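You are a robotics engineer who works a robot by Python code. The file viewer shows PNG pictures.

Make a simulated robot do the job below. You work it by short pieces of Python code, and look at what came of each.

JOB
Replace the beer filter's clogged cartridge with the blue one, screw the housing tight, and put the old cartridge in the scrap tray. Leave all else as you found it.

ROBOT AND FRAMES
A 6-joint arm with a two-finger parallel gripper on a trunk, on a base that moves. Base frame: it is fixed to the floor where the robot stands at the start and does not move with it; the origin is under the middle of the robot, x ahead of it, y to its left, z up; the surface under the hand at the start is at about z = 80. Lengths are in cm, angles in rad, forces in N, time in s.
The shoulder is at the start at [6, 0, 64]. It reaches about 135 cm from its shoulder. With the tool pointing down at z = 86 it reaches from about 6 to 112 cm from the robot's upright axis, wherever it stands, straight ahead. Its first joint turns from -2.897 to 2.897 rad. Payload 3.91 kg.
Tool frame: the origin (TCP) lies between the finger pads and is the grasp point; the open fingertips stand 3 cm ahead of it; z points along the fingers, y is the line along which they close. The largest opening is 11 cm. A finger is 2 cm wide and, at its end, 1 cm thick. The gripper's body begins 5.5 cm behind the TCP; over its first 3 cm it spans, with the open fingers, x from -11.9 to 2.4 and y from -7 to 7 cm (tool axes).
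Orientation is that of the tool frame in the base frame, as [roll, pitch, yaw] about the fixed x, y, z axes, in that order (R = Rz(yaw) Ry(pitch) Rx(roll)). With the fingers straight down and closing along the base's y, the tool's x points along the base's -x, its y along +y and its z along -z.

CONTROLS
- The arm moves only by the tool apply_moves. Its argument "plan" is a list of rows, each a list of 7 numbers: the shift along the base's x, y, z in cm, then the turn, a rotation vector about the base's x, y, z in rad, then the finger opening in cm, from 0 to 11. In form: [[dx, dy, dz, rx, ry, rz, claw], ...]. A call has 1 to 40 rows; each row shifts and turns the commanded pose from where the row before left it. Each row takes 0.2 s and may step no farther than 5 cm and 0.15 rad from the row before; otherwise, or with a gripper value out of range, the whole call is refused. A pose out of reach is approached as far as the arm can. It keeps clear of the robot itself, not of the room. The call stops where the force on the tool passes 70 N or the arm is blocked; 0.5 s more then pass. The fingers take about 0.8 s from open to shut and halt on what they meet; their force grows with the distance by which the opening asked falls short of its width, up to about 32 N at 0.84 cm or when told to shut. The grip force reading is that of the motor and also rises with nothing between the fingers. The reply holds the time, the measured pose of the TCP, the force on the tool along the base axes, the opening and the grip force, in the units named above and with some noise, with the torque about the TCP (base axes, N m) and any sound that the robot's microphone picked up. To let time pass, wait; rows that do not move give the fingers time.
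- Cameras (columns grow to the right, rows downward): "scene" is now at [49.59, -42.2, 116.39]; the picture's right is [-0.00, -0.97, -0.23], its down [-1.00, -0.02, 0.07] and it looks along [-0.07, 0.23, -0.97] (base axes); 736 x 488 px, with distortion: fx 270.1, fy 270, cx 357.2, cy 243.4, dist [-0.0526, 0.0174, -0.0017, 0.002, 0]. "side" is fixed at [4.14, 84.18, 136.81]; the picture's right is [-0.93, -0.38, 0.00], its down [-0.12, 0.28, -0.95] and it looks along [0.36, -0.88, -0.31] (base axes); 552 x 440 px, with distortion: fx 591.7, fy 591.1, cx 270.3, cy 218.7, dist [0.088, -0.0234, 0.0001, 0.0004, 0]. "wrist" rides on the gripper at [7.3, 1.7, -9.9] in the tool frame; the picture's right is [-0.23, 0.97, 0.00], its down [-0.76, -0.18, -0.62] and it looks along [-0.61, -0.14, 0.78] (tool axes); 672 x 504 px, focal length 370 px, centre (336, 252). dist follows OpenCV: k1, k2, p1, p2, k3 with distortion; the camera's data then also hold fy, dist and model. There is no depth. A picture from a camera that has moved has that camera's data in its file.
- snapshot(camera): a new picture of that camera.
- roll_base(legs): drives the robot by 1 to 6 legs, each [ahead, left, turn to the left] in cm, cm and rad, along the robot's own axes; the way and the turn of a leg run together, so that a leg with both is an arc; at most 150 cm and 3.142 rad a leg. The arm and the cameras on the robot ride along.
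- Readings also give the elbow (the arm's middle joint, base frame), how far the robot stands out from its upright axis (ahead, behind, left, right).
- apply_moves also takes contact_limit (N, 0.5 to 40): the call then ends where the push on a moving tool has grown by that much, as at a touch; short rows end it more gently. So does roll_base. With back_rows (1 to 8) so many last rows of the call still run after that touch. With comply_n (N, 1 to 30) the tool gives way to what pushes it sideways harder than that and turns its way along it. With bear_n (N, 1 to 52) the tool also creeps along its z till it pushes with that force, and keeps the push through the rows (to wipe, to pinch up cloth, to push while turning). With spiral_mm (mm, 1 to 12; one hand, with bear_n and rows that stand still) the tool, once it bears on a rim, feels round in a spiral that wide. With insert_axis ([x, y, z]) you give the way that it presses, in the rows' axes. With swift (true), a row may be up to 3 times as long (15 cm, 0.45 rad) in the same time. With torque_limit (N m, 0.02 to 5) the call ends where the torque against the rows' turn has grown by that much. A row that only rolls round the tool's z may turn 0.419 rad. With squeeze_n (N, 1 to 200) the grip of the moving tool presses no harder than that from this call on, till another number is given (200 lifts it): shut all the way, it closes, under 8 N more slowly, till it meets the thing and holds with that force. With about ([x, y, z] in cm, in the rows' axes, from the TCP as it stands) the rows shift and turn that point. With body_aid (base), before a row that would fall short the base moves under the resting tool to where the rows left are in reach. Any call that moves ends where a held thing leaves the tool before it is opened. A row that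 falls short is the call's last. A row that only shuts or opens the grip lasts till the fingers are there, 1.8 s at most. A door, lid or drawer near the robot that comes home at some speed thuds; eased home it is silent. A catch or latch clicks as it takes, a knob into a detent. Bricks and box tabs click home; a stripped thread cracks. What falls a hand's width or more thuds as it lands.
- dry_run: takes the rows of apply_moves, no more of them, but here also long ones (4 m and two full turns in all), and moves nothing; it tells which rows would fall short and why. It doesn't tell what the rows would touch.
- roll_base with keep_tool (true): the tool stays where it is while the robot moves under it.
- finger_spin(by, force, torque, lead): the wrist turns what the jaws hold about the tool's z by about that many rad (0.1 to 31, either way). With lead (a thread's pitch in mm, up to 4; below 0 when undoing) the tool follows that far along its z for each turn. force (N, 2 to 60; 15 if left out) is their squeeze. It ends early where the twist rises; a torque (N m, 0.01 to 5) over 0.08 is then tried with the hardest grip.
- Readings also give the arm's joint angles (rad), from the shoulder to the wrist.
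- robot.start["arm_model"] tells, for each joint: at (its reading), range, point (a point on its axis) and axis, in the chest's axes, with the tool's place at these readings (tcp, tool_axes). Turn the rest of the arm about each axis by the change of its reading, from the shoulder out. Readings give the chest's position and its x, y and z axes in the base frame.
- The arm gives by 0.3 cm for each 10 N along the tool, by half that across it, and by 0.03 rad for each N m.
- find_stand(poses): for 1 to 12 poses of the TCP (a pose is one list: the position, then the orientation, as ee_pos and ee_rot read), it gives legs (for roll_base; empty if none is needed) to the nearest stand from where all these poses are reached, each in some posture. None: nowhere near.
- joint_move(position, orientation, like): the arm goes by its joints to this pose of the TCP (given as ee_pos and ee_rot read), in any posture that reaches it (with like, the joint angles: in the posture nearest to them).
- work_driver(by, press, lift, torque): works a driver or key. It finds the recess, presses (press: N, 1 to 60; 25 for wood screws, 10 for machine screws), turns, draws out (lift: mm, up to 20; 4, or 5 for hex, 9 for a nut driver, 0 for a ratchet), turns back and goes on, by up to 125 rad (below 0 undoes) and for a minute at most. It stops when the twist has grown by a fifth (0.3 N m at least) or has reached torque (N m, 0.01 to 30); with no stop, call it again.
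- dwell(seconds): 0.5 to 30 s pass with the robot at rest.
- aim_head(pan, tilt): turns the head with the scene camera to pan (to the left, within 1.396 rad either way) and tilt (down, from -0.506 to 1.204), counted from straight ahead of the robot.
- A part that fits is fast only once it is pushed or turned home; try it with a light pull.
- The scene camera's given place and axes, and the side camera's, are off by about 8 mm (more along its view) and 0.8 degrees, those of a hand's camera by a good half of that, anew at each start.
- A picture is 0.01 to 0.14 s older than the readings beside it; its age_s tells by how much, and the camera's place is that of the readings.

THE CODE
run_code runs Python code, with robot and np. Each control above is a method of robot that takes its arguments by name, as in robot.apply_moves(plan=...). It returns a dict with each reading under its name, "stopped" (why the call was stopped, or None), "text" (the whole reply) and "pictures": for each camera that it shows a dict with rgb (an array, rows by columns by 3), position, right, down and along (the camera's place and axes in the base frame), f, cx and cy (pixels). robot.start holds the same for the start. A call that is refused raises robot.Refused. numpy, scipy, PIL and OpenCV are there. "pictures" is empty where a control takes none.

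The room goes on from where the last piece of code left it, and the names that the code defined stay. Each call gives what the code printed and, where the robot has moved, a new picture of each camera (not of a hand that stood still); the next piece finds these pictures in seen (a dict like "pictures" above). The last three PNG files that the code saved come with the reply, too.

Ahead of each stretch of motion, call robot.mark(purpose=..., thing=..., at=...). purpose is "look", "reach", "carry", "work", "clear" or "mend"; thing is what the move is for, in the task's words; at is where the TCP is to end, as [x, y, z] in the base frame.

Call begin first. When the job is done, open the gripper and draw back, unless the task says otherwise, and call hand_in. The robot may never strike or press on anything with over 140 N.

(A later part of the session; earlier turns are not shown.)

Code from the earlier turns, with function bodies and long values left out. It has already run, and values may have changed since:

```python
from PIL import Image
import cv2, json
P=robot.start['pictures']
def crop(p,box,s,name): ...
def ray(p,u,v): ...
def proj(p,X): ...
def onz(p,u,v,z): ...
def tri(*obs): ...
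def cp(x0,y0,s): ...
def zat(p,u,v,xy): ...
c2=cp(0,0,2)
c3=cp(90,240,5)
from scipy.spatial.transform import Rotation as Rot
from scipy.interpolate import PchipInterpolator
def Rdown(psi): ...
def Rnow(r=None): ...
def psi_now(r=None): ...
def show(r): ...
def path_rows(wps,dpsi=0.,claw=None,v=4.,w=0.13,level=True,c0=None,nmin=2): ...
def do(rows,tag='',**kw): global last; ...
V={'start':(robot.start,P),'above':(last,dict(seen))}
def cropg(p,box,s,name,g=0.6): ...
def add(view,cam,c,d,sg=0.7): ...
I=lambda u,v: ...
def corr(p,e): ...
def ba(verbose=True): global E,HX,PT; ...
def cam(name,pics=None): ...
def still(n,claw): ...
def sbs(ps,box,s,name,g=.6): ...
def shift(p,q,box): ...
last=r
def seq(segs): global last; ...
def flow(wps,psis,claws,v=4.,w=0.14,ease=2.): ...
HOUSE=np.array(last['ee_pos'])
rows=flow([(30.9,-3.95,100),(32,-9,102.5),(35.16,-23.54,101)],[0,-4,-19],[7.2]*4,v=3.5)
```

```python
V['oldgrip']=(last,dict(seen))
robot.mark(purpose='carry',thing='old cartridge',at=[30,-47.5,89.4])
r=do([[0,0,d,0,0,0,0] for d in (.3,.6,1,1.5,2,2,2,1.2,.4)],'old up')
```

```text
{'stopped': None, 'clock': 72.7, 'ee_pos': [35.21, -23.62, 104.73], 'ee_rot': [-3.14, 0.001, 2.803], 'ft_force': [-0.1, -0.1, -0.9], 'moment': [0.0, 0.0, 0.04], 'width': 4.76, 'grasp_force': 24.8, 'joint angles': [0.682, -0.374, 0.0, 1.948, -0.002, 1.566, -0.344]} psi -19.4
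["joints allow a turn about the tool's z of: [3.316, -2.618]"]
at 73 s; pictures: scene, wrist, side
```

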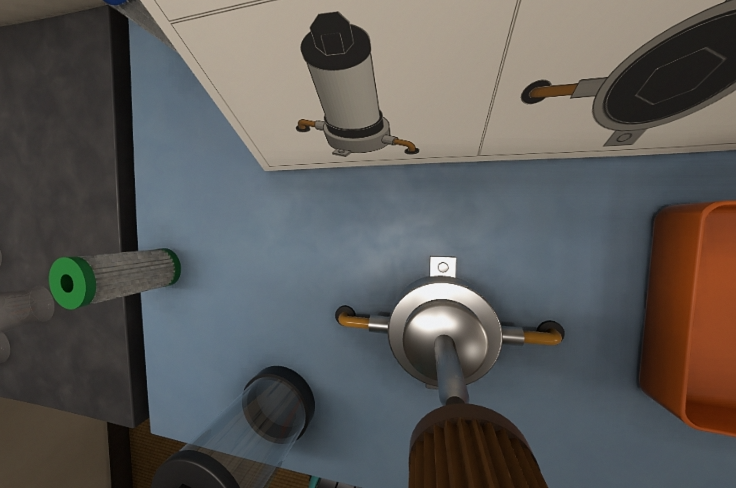

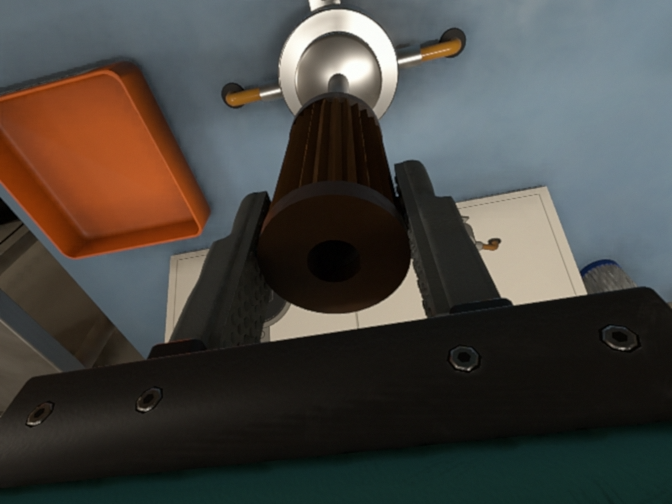

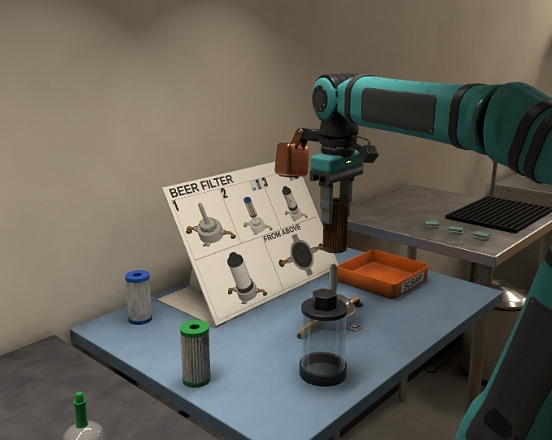

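```python
V['oldup']=(last,dict(seen))
cropg(seen['side'],(300,190,380,310),8,'a.png');cropg(seen['scene'],(325,245,575,445),5,'b.png')
print('post top',zat(cam('side'),333.5,264,(35.14,-23.53)),'cart bottom',zat(cam('side'),334.5,249,(35.14,-23.53)))
r=do(flow([(33.5,-31,104),(30.2,-45.5,98),(29.6,-47.4,94),(29.6,-47.4,90.4)],[-20,-23,-24,-24],[0]*5,v=3.5),'old over tray')
if not r['stopped']: r=do([[0,0,-.25,0,0,0,0]]*8,'set old',contact_limit=3)
```

```text
post top [ 35.0959161  -23.54249825  92.20476295] cart bottom [ 35.02493762 -23.56253939  95.4304428 ]
{'stopped': None, 'clock': 76.0, 'ee_pos': [29.53, -47.49, 90.45], 'ee_rot': [3.14, -0.004, 2.728], 'ft_force': [0.6, -0.2, -0.7], 'moment': [-0.03, -0.01, 0.0], 'width': 4.76, 'grasp_force': 24.7, 'joint angles': [1.112, -0.091, 0.0, 1.972, -0.002, 1.26, -0.698]} psi -23.7
["joints allow a turn about the tool's z of: [3.665, -2.269]"]
{'stopped': "stopped in row 6: the force on the tool changed by as much as was asked; the commanded pose now lies on the row's line, as far along as the tool got", 'clock': 77.7, 'ee_pos': [29.44, -47.43, 89.59], 'ee_rot': [3.14, -0.004, 2.728], 'ft_force': [-0.3, 0.2, 0.5], 'moment': [-0.01, 0.01, 0.02], 'width': 4.76, 'grasp_force': 24.8, 'joint angles': [1.112, -0.087, 0.0, 1.986, 0.0, 1.244, -0.698]} psi -23.7
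["joints allow a turn about the tool's z of: [3.665, -2.269]", "stopped in row 6: the force on the tool changed by as much as was asked; the commanded pose now lies on the row's line, as far along as the tool got"]
at 78 s; pictures: scene, wrist, side, a.png, b.png
```

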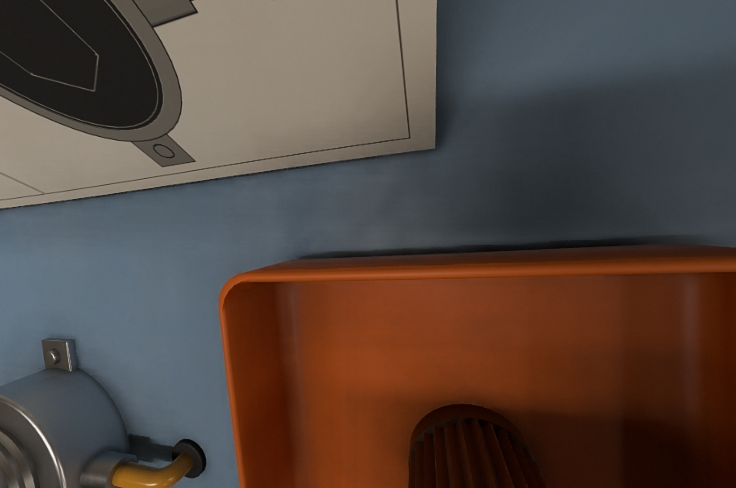

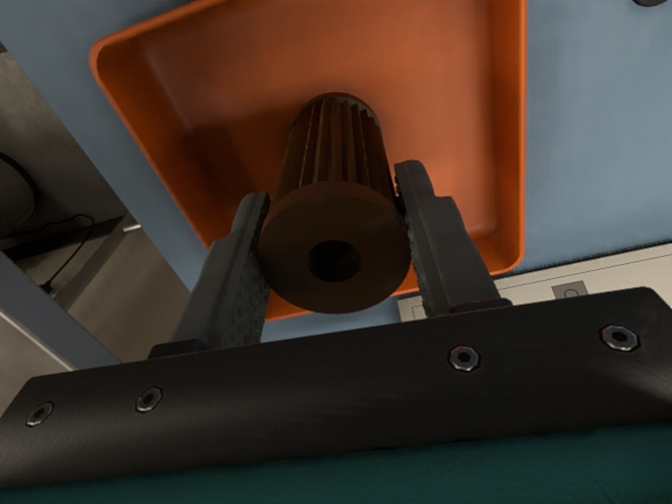

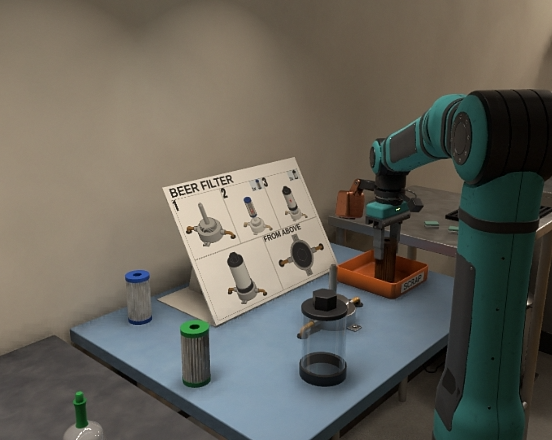

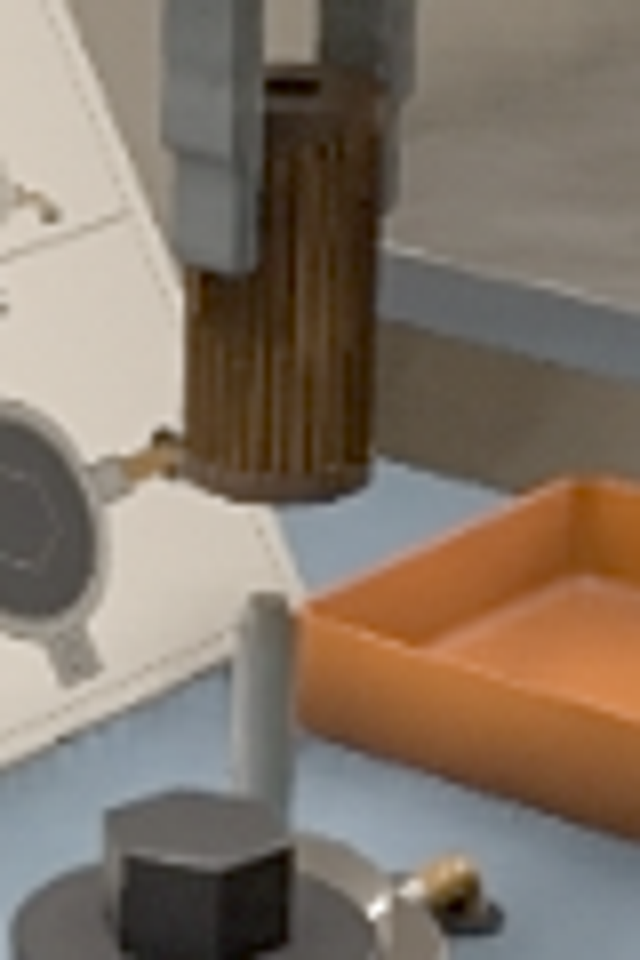

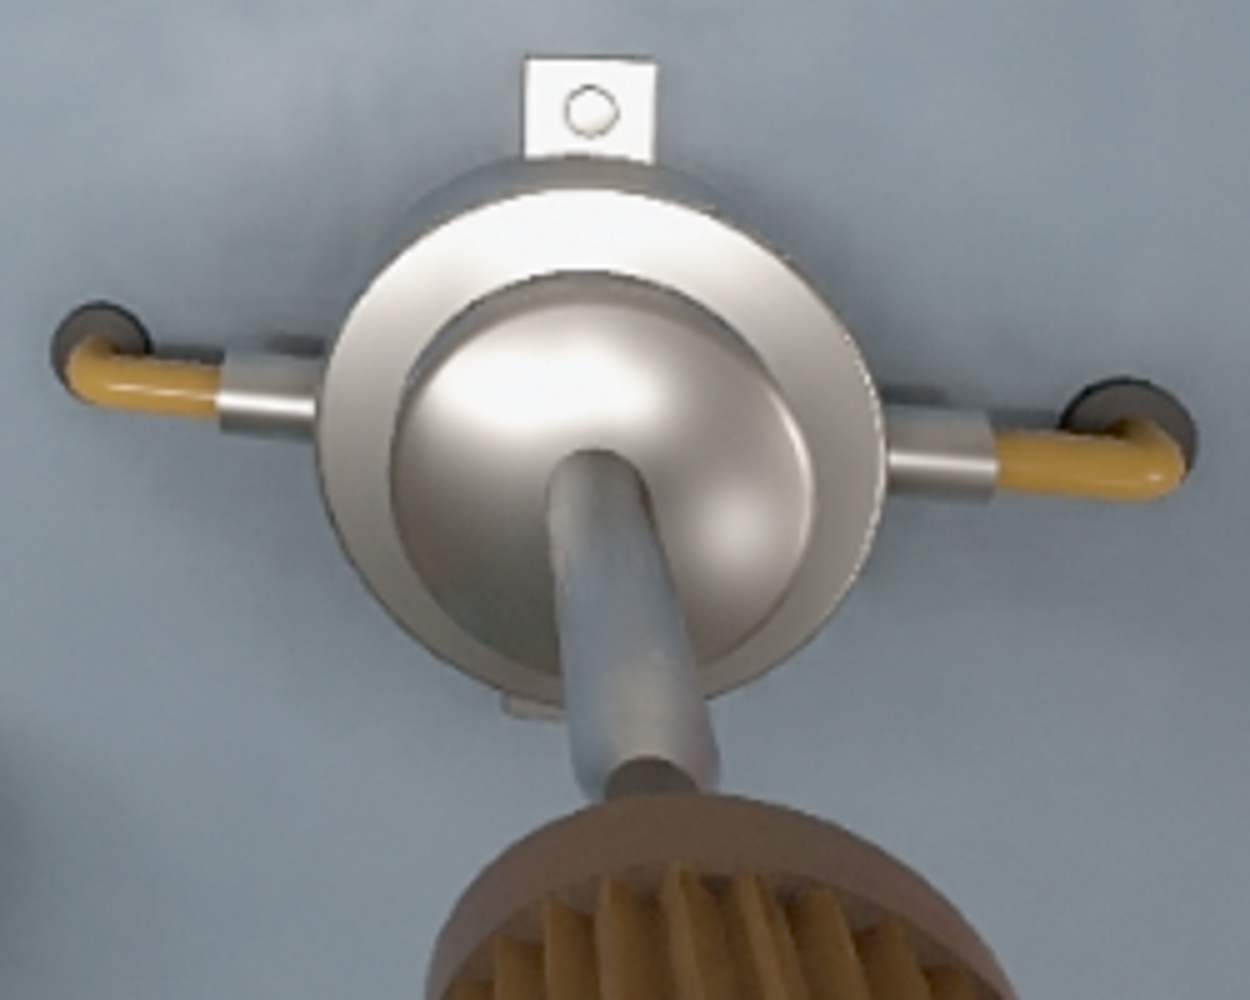

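```python
V['tray']=(last,dict(seen))
Dc=cam('side',P);c=cp(150,140,4)
print('blue top',onz(Dc,*c3(237,173),90.1),'bottom',onz(Dc,*c3(251,400),80.0),'green',onz(Dc,*c3(522,433),90.1),onz(Dc,*c3(533,705),80))
Sa=cam('scene',V['above'][1]);Wa=cam('wrist',V['above'][1])
cL,cR=PT['cL'],PT['cR'];n=cL-cR;n[2]=0;n/=np.linalg.norm(n);fw=np.array([n[1],-n[0],0])
o,rr=ray(Dc,*c(50,188));TL=o+rr*((cL-o)@n)/(rr@n);o,rr=ray(Dc,*c(578,68));TR=o+rr*((cR-o)@n)/(rr@n);print(TL,TR)
B=onz(Dc,*c3(237,173),90.1);print('blue rel. card: left',(B-cL)@n,'behind',(B-cL)@fw)
def circ(cx,cy,z,rad,k=48):
    a=np.linspace(0,2*np.pi,k);return np.c_[cx+rad*np.cos(a),cy+rad*np.sin(a),np.full(k,z)]
def over(p,box,s,name,polys,g=.6):
    im=np.array(Image.fromarray((255*(p['rgb']/255.)**g).astype(np.uint8)).crop(box).resize(((box[2]-box[0])*s,(box[3]-box[1])*s),Image.BICUBIC))
    for X in polys:
        q=(proj(p,X)-box[:2]+.5)*s-.5;cv2.polylines(im,[np.round(q).astype(np.int32)],False,(255,0,0),1)
    Image.fromarray(im).save(name)
pl=[circ(B[0],B[1],z,2.4) for z in(80,90.1)]+[np.linspace(cL,cL+(TL-cL)*.5,20)]
over(Sa,(120,0,320,180),5,'a.png',pl);over(Wa,(490,170,650,320),6,'b.png',pl)
```

```text
blue top [71.12710478 -7.60157509 90.1       ] bottom [71.17657284 -7.69085023 80.        ] green [49.79147218  7.12280142 90.1       ] [49.59526597  7.26240432 80.        ]
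[ 70.0471662  -16.46713874 106.23376927] [ 55.93090146 -56.13249284 106.32358689]
blue rel. card: left 8.713920557250171 behind 13.539148536814572
at 78 s; pictures: a.png, b.png
```

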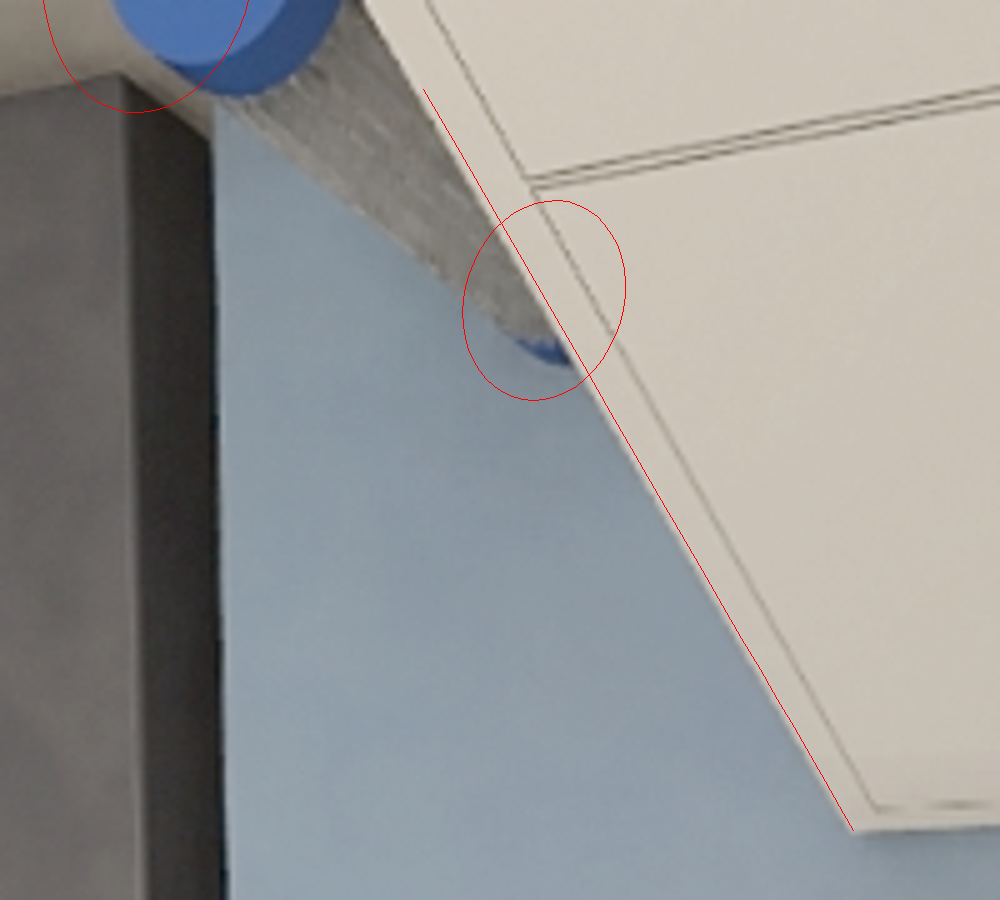

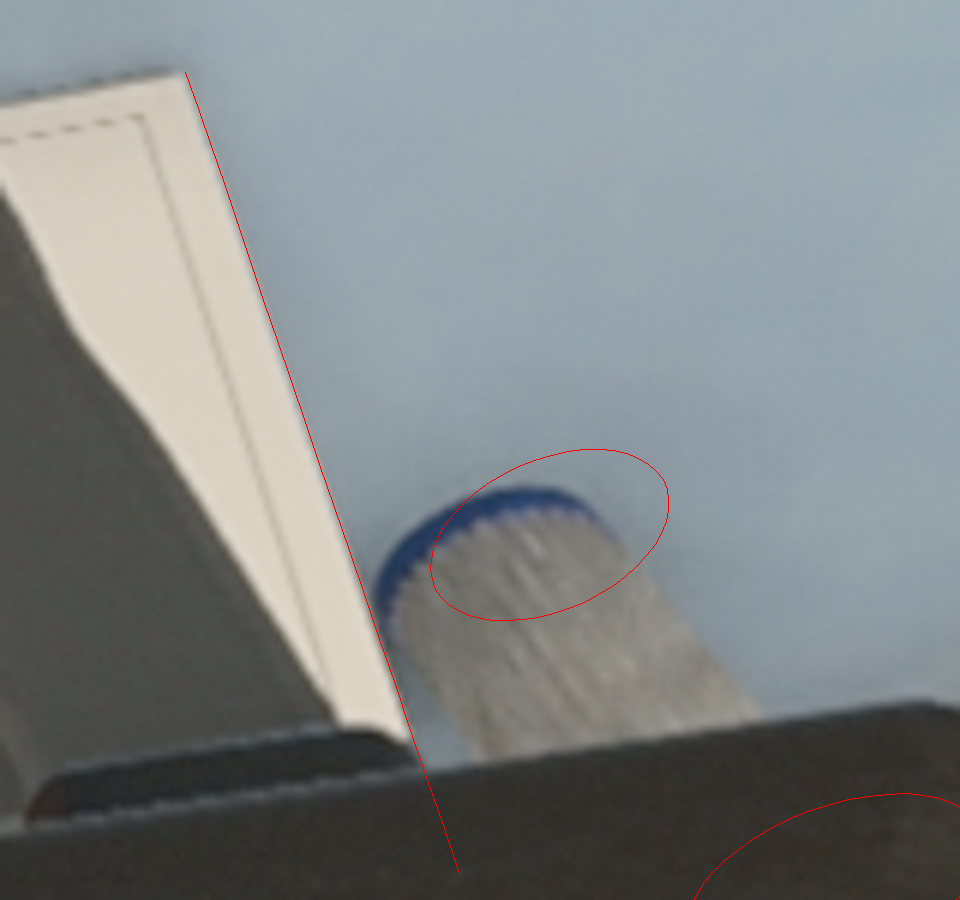

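```python
rel=lambda X:np.array([(X-cL)@fw,(X-cL)@n,X[2]]).round(2)
Bb=onz(Wa,*cp(490,170,6)(495,573),80);print(Bb,rel(Bb))
Bb2=onz(Sa,*cp(120,0,5)(583,265),80);print(Bb2,rel(Bb2))
X=tri((Wa,*cp(490,170,6)(495,573)),(Dc,*c3(251,400)));print(X,rel(X[0]))
W0=cam('wrist',P);S0=cam('scene',P)
print('table back edge',rel(onz(W0,*c2(425,478),80)),rel(onz(W0,*c2(515,487),80)),rel(onz(Dc,72,328,80)),rel(onz(Dc,*c3(330,280),80)))
print('wall foot?',rel(onz(W0,*c2(150,150),0)),rel(onz(W0,*c2(295,166),0)))
# rail ends in the tool frame
def totool(r,X): return Rnow(r).inv().apply(np.array(X)-r['ee_pos'])
for q in [(62,755),(1300,574)]:
    o,rr=ray(W0,*c2(*q));o=totool(robot.start,o);rr=Rnow(robot.start).inv().apply(rr)
    print('rail',[(o+rr*(z-o[2])/rr[2]).round(2) for z in(-5.5,-6,-6.5)])
cropg(P['wrist'],(0,0,300,300),4,'a.png',.5);cropg(P['scene'],(536,60,736,420),4,'b.png',.5)
cropg(P['side'],(0,0,552,440),2,'c.png',.6)
```

```text
[71.58552269 -8.78093093 80.        ] [14.37  7.76 80.  ]
[71.36775829 -8.95797092 80.        ] [14.22  7.52 80.  ]
(array([71.98, -8.68, 79.48]), [0.13, 0.13]) [14.7   7.98 79.48]
table back edge [ 21.3  -51.65  80.  ] [ 21.36 -45.28  80.  ] [20.54 19.71 80.  ] [20.56 -0.62 80.  ]
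wall foot? [  23.73 -114.5     0.  ] [ 23.53 -92.82   0.  ]
rail [array([ 2.17, -5.41, -5.5 ]), array([ 2.74, -4.56, -6.  ]), array([ 3.3, -3.7, -6.5])]
rail [array([ 2.07,  5.52, -5.5 ]), array([ 2.65,  5.07, -6.  ]), array([ 3.23,  4.62, -6.5 ])]
at 78 s; pictures: a.png, b.png, c.png
```

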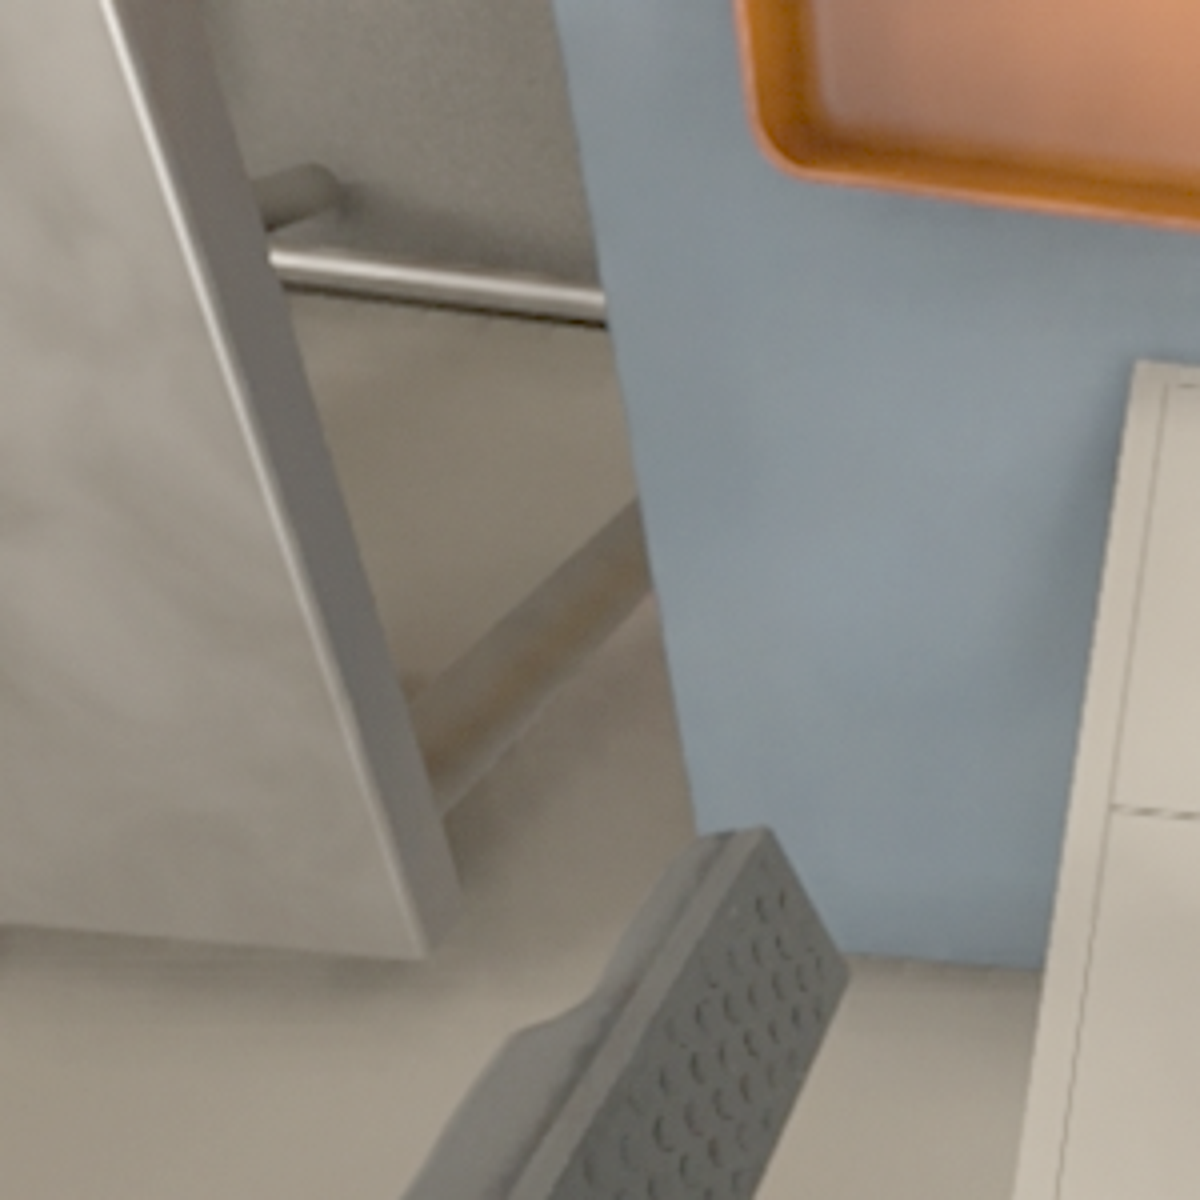

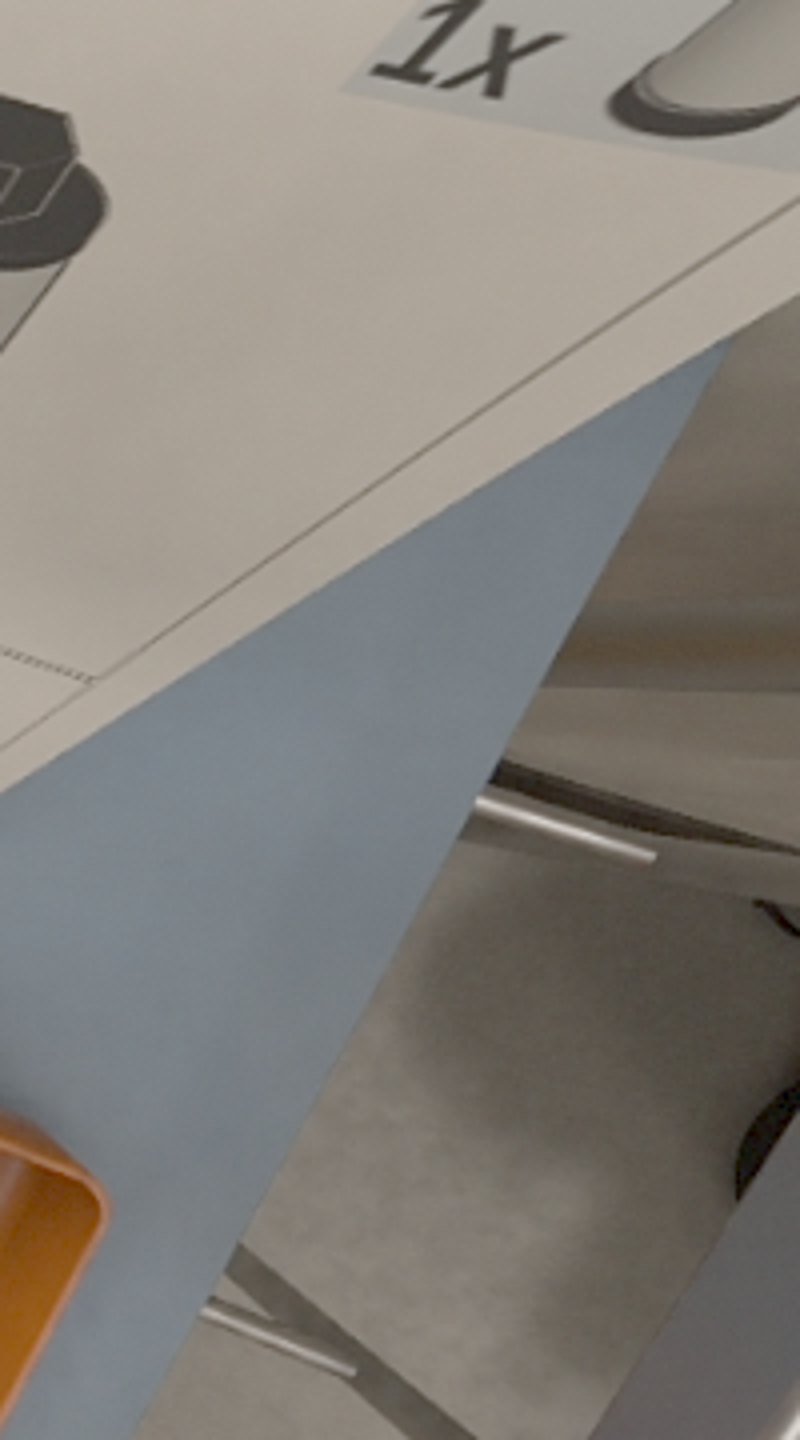

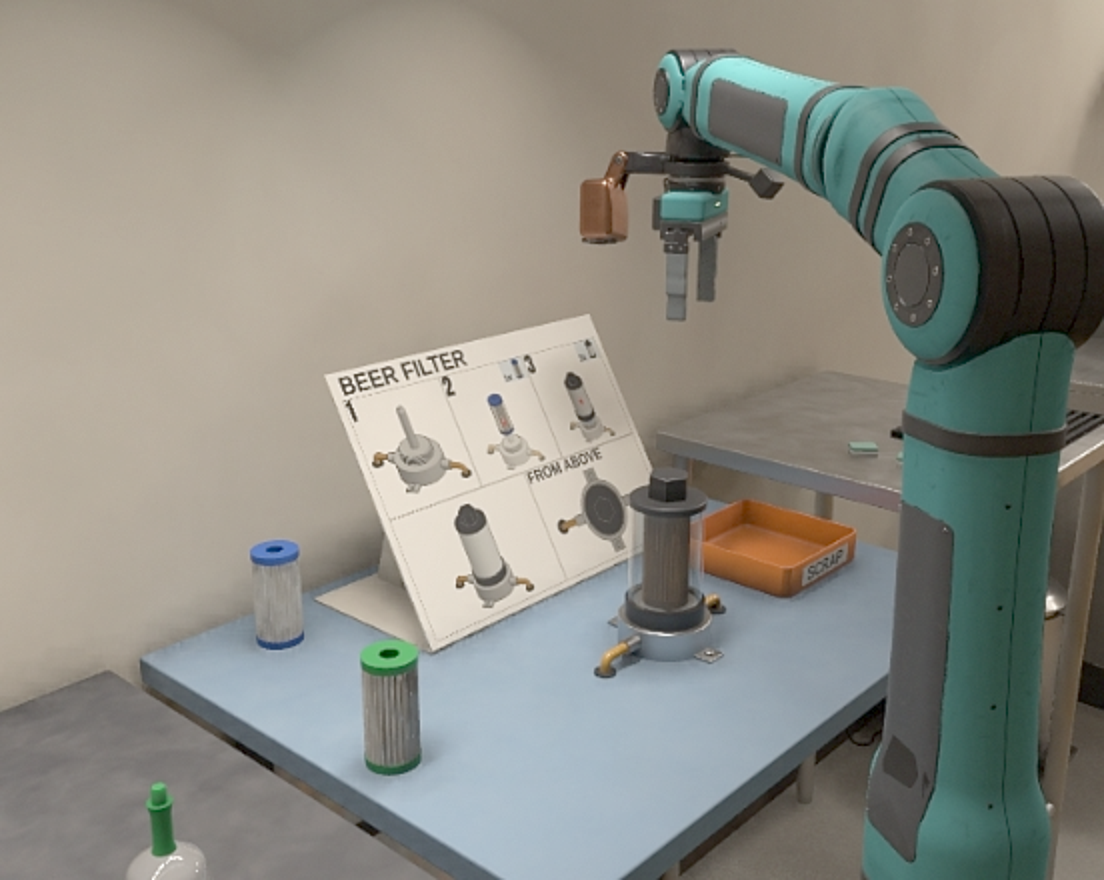

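```python
def boxpts(x,y,z,st=1.):
    g=[np.linspace(a,b,max(2,int((b-a)/st)+2)) for a,b in(x,y,z)];return np.array(np.meshgrid(*g)).reshape(3,-1).T
def handpts(w):
    wc=Rot.from_euler('z',.229).apply(boxpts((6.8,11.2),(-1.8,1.8),(-12.6,-9),.7))
    a=np.linspace(0,6.28,20)
    fl=np.vstack([np.c_[4.2*np.cos(a),4.2*np.sin(a),np.full(20,z)] for z in np.arange(-18,-9.9,1)])
    return dict(head=boxpts((-13,-7),(-3.5,7.5),(-13.5,-2)),wcam=wc,body=boxpts((-3.6,2.4),(-5.7,5.7),(-10,-5.5)),fing=np.vstack([boxpts((-1,1),(w/2,w/2+1.5),(-5.5,3)),boxpts((-1,1),(-w/2-1.5,-w/2),(-5.5,3))]),flange=fl)
def Rl(psi,th): return Rot.from_euler('z',psi)*Rot.from_euler('y',th)*Rdown(0)
up=(TL-cL);Lc=np.linalg.norm(up);up/=Lc;nn=np.cross(n,up)
def dcard(X):
    d=X-cL;q=np.c_[np.maximum(0,np.maximum(d@n,-42.2-d@n)),np.maximum(0,np.maximum(d@up-Lc,-d@up)),np.maximum(0,np.abs(d@nn-.2)-.3)];return np.linalg.norm(q,axis=1)
def dcyl(X,c,rad,top): return np.hypot(np.maximum(0,np.hypot(X[:,0]-c[0],X[:,1]-c[1])-rad),np.maximum(0,X[:,2]-top))
BL=np.array([71.5,-8.85])
OB=dict(card=dcard,wall=lambda X:21.5-(X-cL)@fw,table=lambda X:X[:,2]-80,green=lambda X:dcyl(X,(50,6.6),2.5,90.2),house=lambda X:dcyl(X,HOUSE,4,95.3),post=lambda X:dcyl(X,(35.14,-23.53),.8,92.3),old=lambda X:dcyl(X,(29.45,-47.45),2.4,90.6),blue=lambda X:dcyl(X,BL,2.4,90.1))
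def clear(p,R,w,held=False,skip=()):
    parts={k:(R.apply(v)+p,0) for k,v in handpts(w).items()}
    Wr=p+R.apply([0,0,-20.5]);Sh=np.array([6,0,64.]);d=Wr-Sh;L=np.linalg.norm(d);e=d/L;a=(59.5**2-54.9**2+L*L)/(2*L);u=np.array([0,0,1.])-e*e[2];u/=np.linalg.norm(u)
    El=Sh+a*e+np.sqrt(59.5**2-a*a)*u;parts['arm']=(np.linspace(Wr,El,30),6.5)
    if held is not False: parts['held']=(R.apply(held)+p,0)
    return {o:min((round(float(f(X).min()-rad),1),k) for k,(X,rad) in parts.items()) for o,f in OB.items() if o not in skip}
for ps in (71,85,100,115,130):
    for th in (0,15,20,25,30):
        cs=[clear(np.array([*BL,z]),Rl(np.radians(ps),np.radians(th)),6.6) for z in (88.4,91,94,97)]
        print(ps,th,{o:min(c[o] for c in cs) for o in('card','wall','table')})
for ps in (-19,-30,-45):
    for th in (-45,-60):
        cs=[clear(np.array([*BL,z]),Rl(np.radians(ps),np.radians(th)),6.6) for z in (88.4,91,94,97)]
        print(ps,th,{o:min(c[o] for c in cs) for o in('card','wall','table')})
```

```text
71 0 {'card': (0.0, 'wcam'), 'wall': (0.7, 'arm'), 'table': (5.4, 'fing')}
71 15 {'card': (0.0, 'wcam'), 'wall': (0.7, 'arm'), 'table': (5.2, 'fing')}
71 20 {'card': (0.1, 'wcam'), 'wall': (0.8, 'arm'), 'table': (5.2, 'fing')}
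71 25 {'card': (1.3, 'wcam'), 'wall': (0.8, 'arm'), 'table': (4.7, 'head')}
71 30 {'card': (2.4, 'wcam'), 'wall': (0.8, 'arm'), 'table': (3.6, 'head')}
85 0 {'card': (0.0, 'wcam'), 'wall': (0.7, 'arm'), 'table': (5.4, 'fing')}
85 15 {'card': (0.0, 'wcam'), 'wall': (1.4, 'body'), 'table': (5.2, 'fing')}
85 20 {'card': (0.0, 'wcam'), 'wall': (1.6, 'body'), 'table': (5.2, 'fing')}
85 25 {'card': (1.1, 'wcam'), 'wall': (1.7, 'body'), 'table': (4.7, 'head')}
85 30 {'card': (2.2, 'wcam'), 'wall': (1.8, 'body'), 'table': (3.6, 'head')}
100 0 {'card': (0.0, 'wcam'), 'wall': (0.7, 'arm'), 'table': (5.4, 'fing')}
100 15 {'card': (0.0, 'wcam'), 'wall': (1.8, 'body'), 'table': (5.2, 'fing')}
100 20 {'card': (0.0, 'wcam'), 'wall': (2.0, 'fing'), 'table': (5.2, 'fing')}
100 25 {'card': (0.7, 'wcam'), 'wall': (1.9, 'fing'), 'table': (4.7, 'head')}
100 30 {'card': (1.5, 'wcam'), 'wall': (1.8, 'fing'), 'table': (3.6, 'head')}
115 0 {'card': (0.8, 'wcam'), 'wall': (-0.2, 'wcam'), 'table': (5.4, 'fing')}
115 15 {'card': (0.2, 'wcam'), 'wall': (1.7, 'wcam'), 'table': (5.2, 'fing')}
115 20 {'card': (0.1, 'wcam'), 'wall': (2.4, 'fing'), 'table': (5.2, 'fing')}
115 25 {'card': (0.7, 'wcam'), 'wall': (2.2, 'fing'), 'table': (4.7, 'head')}
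115 30 {'card': (1.4, 'wcam'), 'wall': (2.1, 'fing'), 'table': (3.6, 'head')}
130 0 {'card': (1.5, 'body'), 'wall': (-2.2, 'wcam'), 'table': (5.4, 'fing')}
130 15 {'card': (1.9, 'wcam'), 'wall': (0.2, 'wcam'), 'table': (5.2, 'fing')}
130 20 {'card': (1.6, 'wcam'), 'wall': (1.1, 'wcam'), 'table': (5.2, 'fing')}
130 25 {'card': (1.6, 'wcam'), 'wall': (2.0, 'wcam'), 'table': (4.7, 'head')}
130 30 {'card': (1.9, 'wcam'), 'wall': (2.7, 'fing'), 'table': (3.6, 'head')}
-19 -45 {'card': (1.9, 'body'), 'wall': (-0.6, 'head'), 'table': (5.6, 'fing')}
-19 -60 {'card': (1.9, 'body'), 'wall': (2.4, 'head'), 'table': (3.1, 'wcam')}
-30 -45 {'card': (2.3, 'body'), 'wall': (-1.8, 'head'), 'table': (5.6, 'fing')}
-30 -60 {'card': (2.6, 'body'), 'wall': (1.1, 'head'), 'table': (3.1, 'wcam')}
-45 -45 {'card': (2.7, 'head'), 'wall': (-3.1, 'head'), 'table': (5.6, 'fing')}
-45 -60 {'card': (2.7, 'head'), 'wall': (-0.3, 'head'), 'table': (3.1, 'wcam')}
at 78 s; pictures: none, as the robot has not moved
```

```python
def lean_now(r=None):
    M=(Rot.from_euler('z',-psi_now(r))*Rnow(r)).as_matrix();u=-M[:,2];return np.arctan2(u[0],u[2])
def flow2(K,c0,v=4.,w=0.14,ease=2.):
    """K: rows of x,y,z,turn deg,lean deg,opening"""
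    K=np.array(K,float);K[:,3:5]=np.radians(K[:,3:5]);K=np.vstack([[*last['ee_pos'],psi_now(),lean_now(),c0],K])
    cost=lambda d:np.maximum(np.linalg.norm(d[:,:3],axis=1)/v,np.linalg.norm(d[:,3:5],axis=1)/w)+1e-9
    s=np.r_[0,np.cumsum(cost(np.diff(K,axis=0)))];f=PchipInterpolator(s/s[-1],K,axis=0)
    tt=np.linspace(0,1,600);L=np.r_[0,np.cumsum(cost(np.diff(f(tt),axis=0)))]
    m=2
    while True:
        k=np.arange(m)+.5;wt=np.minimum(1,np.minimum(k,m-k)/ease);wt/=wt.sum()
        if wt.max()*L[-1]<=1:break
        m+=1
    u=np.r_[0,np.cumsum(wt)];X=f(np.interp(u*L[-1],L,tt))
    off=(Rnow()*Rl(X[0,3],X[0,4]).inv()).as_rotvec()
    if np.linalg.norm(off)<0.005: off*=0
    Rs=[Rot.from_rotvec(off*(1-u[i]))*Rl(X[i,3],X[i,4]) for i in range(m+1)]
    global POSES;POSES=[(X[i,:3],Rs[i],X[i,5]) for i in range(m+1)]
    return [[*map(float,X[i+1,:3]-X[i,:3]),*map(float,(Rs[i+1]*Rs[i].inv()).as_rotvec()),float(np.clip(X[i+1,5],0,11))] for i in range(m)]
def pathclear(held=False,skip=(),w=None):
    cs=[clear(p,R,w or c,held,skip) for p,R,c in POSES]
    return {o:min((*c[o],i) for i,c in enumerate(cs)) for o in cs[0]}
KB=[(29.45,-47.4,95,-20,0,7),(33,-35,100.5,5,4,7),(46,-11,101,50,18,7),(63,-4,100,80,30,6.8),(70.6,-8.2,96.8,85,32,6.6),(71.4,-8.8,95,85,32,6.6)]
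rows=flow2(KB,7,v=4.5);print(len(rows),pathclear());print(robot.dry_run(plan=rows)['text'])
for ps in(85,60,45,30,15): print(ps,clear(np.array([35.14,-23.53,92.8]),Rl(np.radians(ps),np.radians(32)),7,skip=('post',)))
```

```text
20 {'card': (3.7, 'wcam', 20), 'wall': (2.0, 'body', 20), 'table': (6.6, 'fing', 0), 'green': (6.6, 'head', 15), 'house': (7.3, 'fing', 11), 'post': (5.3, 'fing', 7), 'old': (1.1, 'fing', 0), 'blue': (2.0, 'fing', 20)}
every row is in reach
85 {'card': (13.3, 'fing'), 'wall': (31.1, 'fing'), 'table': (7.6, 'head'), 'green': (15.1, 'head'), 'house': (0.0, 'head'), 'old': (19.5, 'fing'), 'blue': (29.2, 'head')}
60 {'card': (11.7, 'head'), 'wall': (28.1, 'arm'), 'table': (7.6, 'head'), 'green': (14.7, 'head'), 'house': (2.0, 'head'), 'old': (18.8, 'fing'), 'blue': (23.0, 'head')}
45 {'card': (9.4, 'head'), 'wall': (25.4, 'arm'), 'table': (7.6, 'head'), 'green': (13.6, 'head'), 'house': (5.4, 'head'), 'old': (17.7, 'fing'), 'blue': (20.4, 'head')}
30 {'card': (7.5, 'head'), 'wall': (22.1, 'head'), 'table': (7.6, 'head'), 'green': (14.1, 'head'), 'house': (7.7, 'head'), 'old': (17.0, 'fing'), 'blue': (19.7, 'head')}
15 {'card': (6.3, 'head'), 'wall': (19.6, 'head'), 'table': (7.6, 'head'), 'green': (16.7, 'head'), 'house': (9.9, 'head'), 'old': (16.6, 'fing'), 'blue': (19.7, 'head')}
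at 78 s; pictures: scene, wrist, side
```

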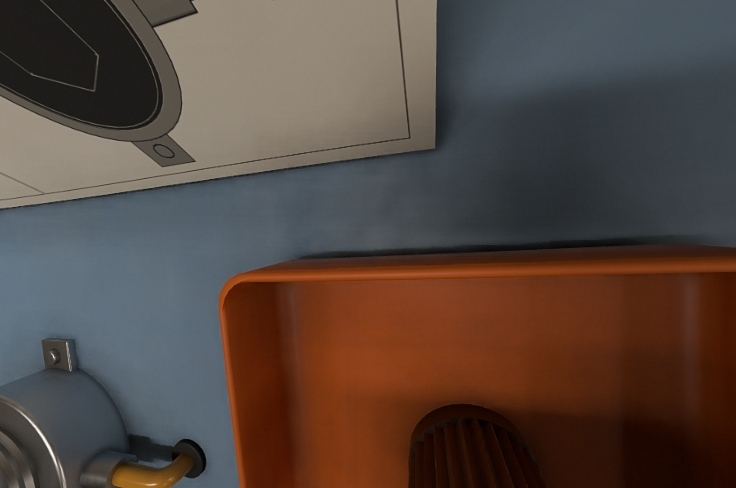

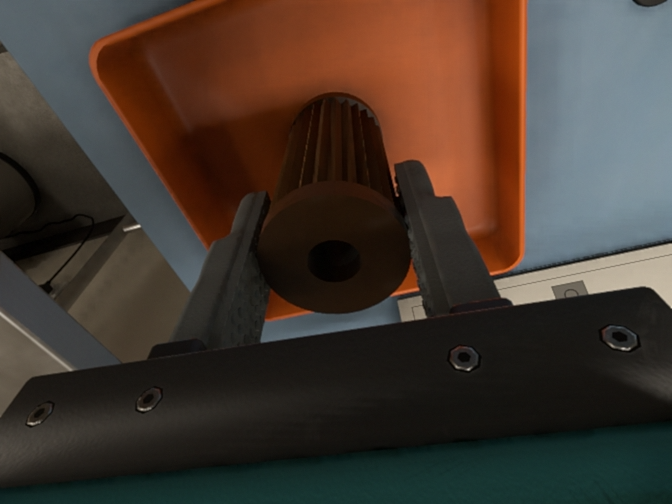

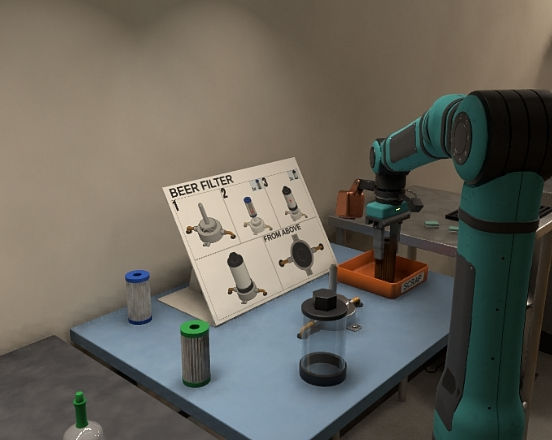

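```python
robot.mark(purpose='clear',thing='old cartridge',at=[29.45,-47.4,95])
r=do(still(1,7),'open old')
robot.mark(purpose='reach',thing='blue cartridge',at=[71.5,-8.85,88.4])
KB=[(29.45,-47.4,95,-20,0,7),(33,-35,100.5,5,4,7),(46,-11,101,50,18,7),(63,-4,100,80,30,7),(69.8,-7.8,97,85,32,6.6),(70.8,-8.6,95,85,32,6.6)]
rows=flow2(KB,7,v=4.5)
r=do(rows,'over blue')
```

```text
{'stopped': None, 'clock': 78.2, 'ee_pos': [29.47, -47.39, 89.55], 'ee_rot': [3.14, -0.004, 2.728], 'ft_force': [0.5, 0.3, 0.5], 'moment': [0.0, 0.03, 0.0], 'width': 7.08, 'grasp_force': 0.0, 'joint angles': [1.11, -0.087, 0.0, 1.986, -0.002, 1.244, -0.696]} psi -23.7
['mean force: [-0.11, -0.3, 0.89]', "joints allow a turn about the tool's z of: [3.665, -2.269]"]
{'stopped': None, 'clock': 82.9, 'ee_pos': [70.84, -8.55, 94.99], 'ee_rot': [3.135, -0.555, -1.652], 'ft_force': [-0.9, -0.1, -0.8], 'moment': [0.03, 0.03, 0.02], 'width': 6.64, 'grasp_force': 0.0, 'joint angles': [-0.035, 0.115, 0.0, 1.716, -0.557, 1.412, -1.333]} psi 85.1
["joints allow a turn about the tool's z of: [4.189, -1.571]"]
at 83 s; pictures: scene, wrist, side
```

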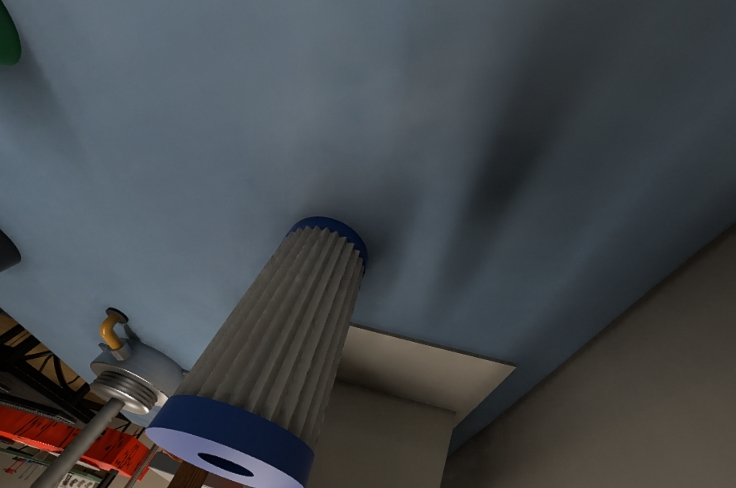

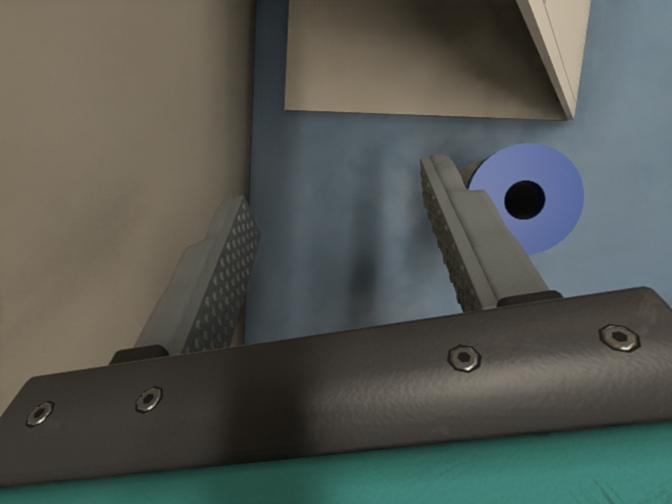

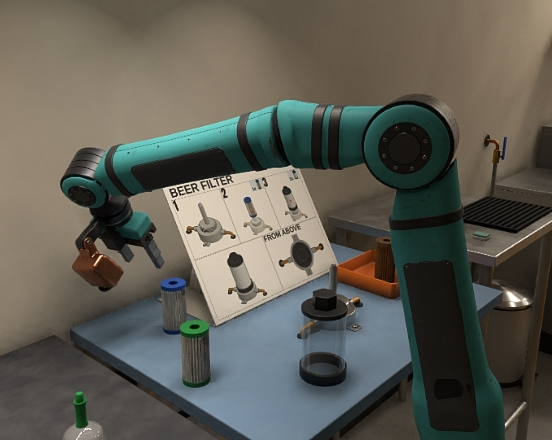

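```python
V['overblue']=(last,dict(seen))
s2={k:robot.snapshot(camera=k)['pictures'][k] for k in('wrist','scene','side')}
print(shift(seen['wrist'],s2['wrist'],(500,150,590,240)))
print(tri((cam('wrist'),524.5,199.5),(cam('scene'),225,464)),tri((cam('wrist'),524.5,199.5),(cam('side'),173.5,283)),onz(cam('wrist'),524.5,199.5,90.2))
cropg(s2['wrist'],(440,110,620,280),6,'a.png',.8);cropg(s2['scene'],(70,190,400,488),4,'b.png');sbs([V['tray'][1]['side'],s2['side']],(60,140,440,400),2,'c.png')
```

```text
(0.0, 0.0, 1.0)
(array([63.29, -7.88, 90.07]), [0.19, 0.19]) (array([62.89, -7.76, 89.53]), [0.05, 0.05]) [63.16620382 -7.78362503 90.2       ]
at 83 s; pictures: a.png, b.png, c.png
```

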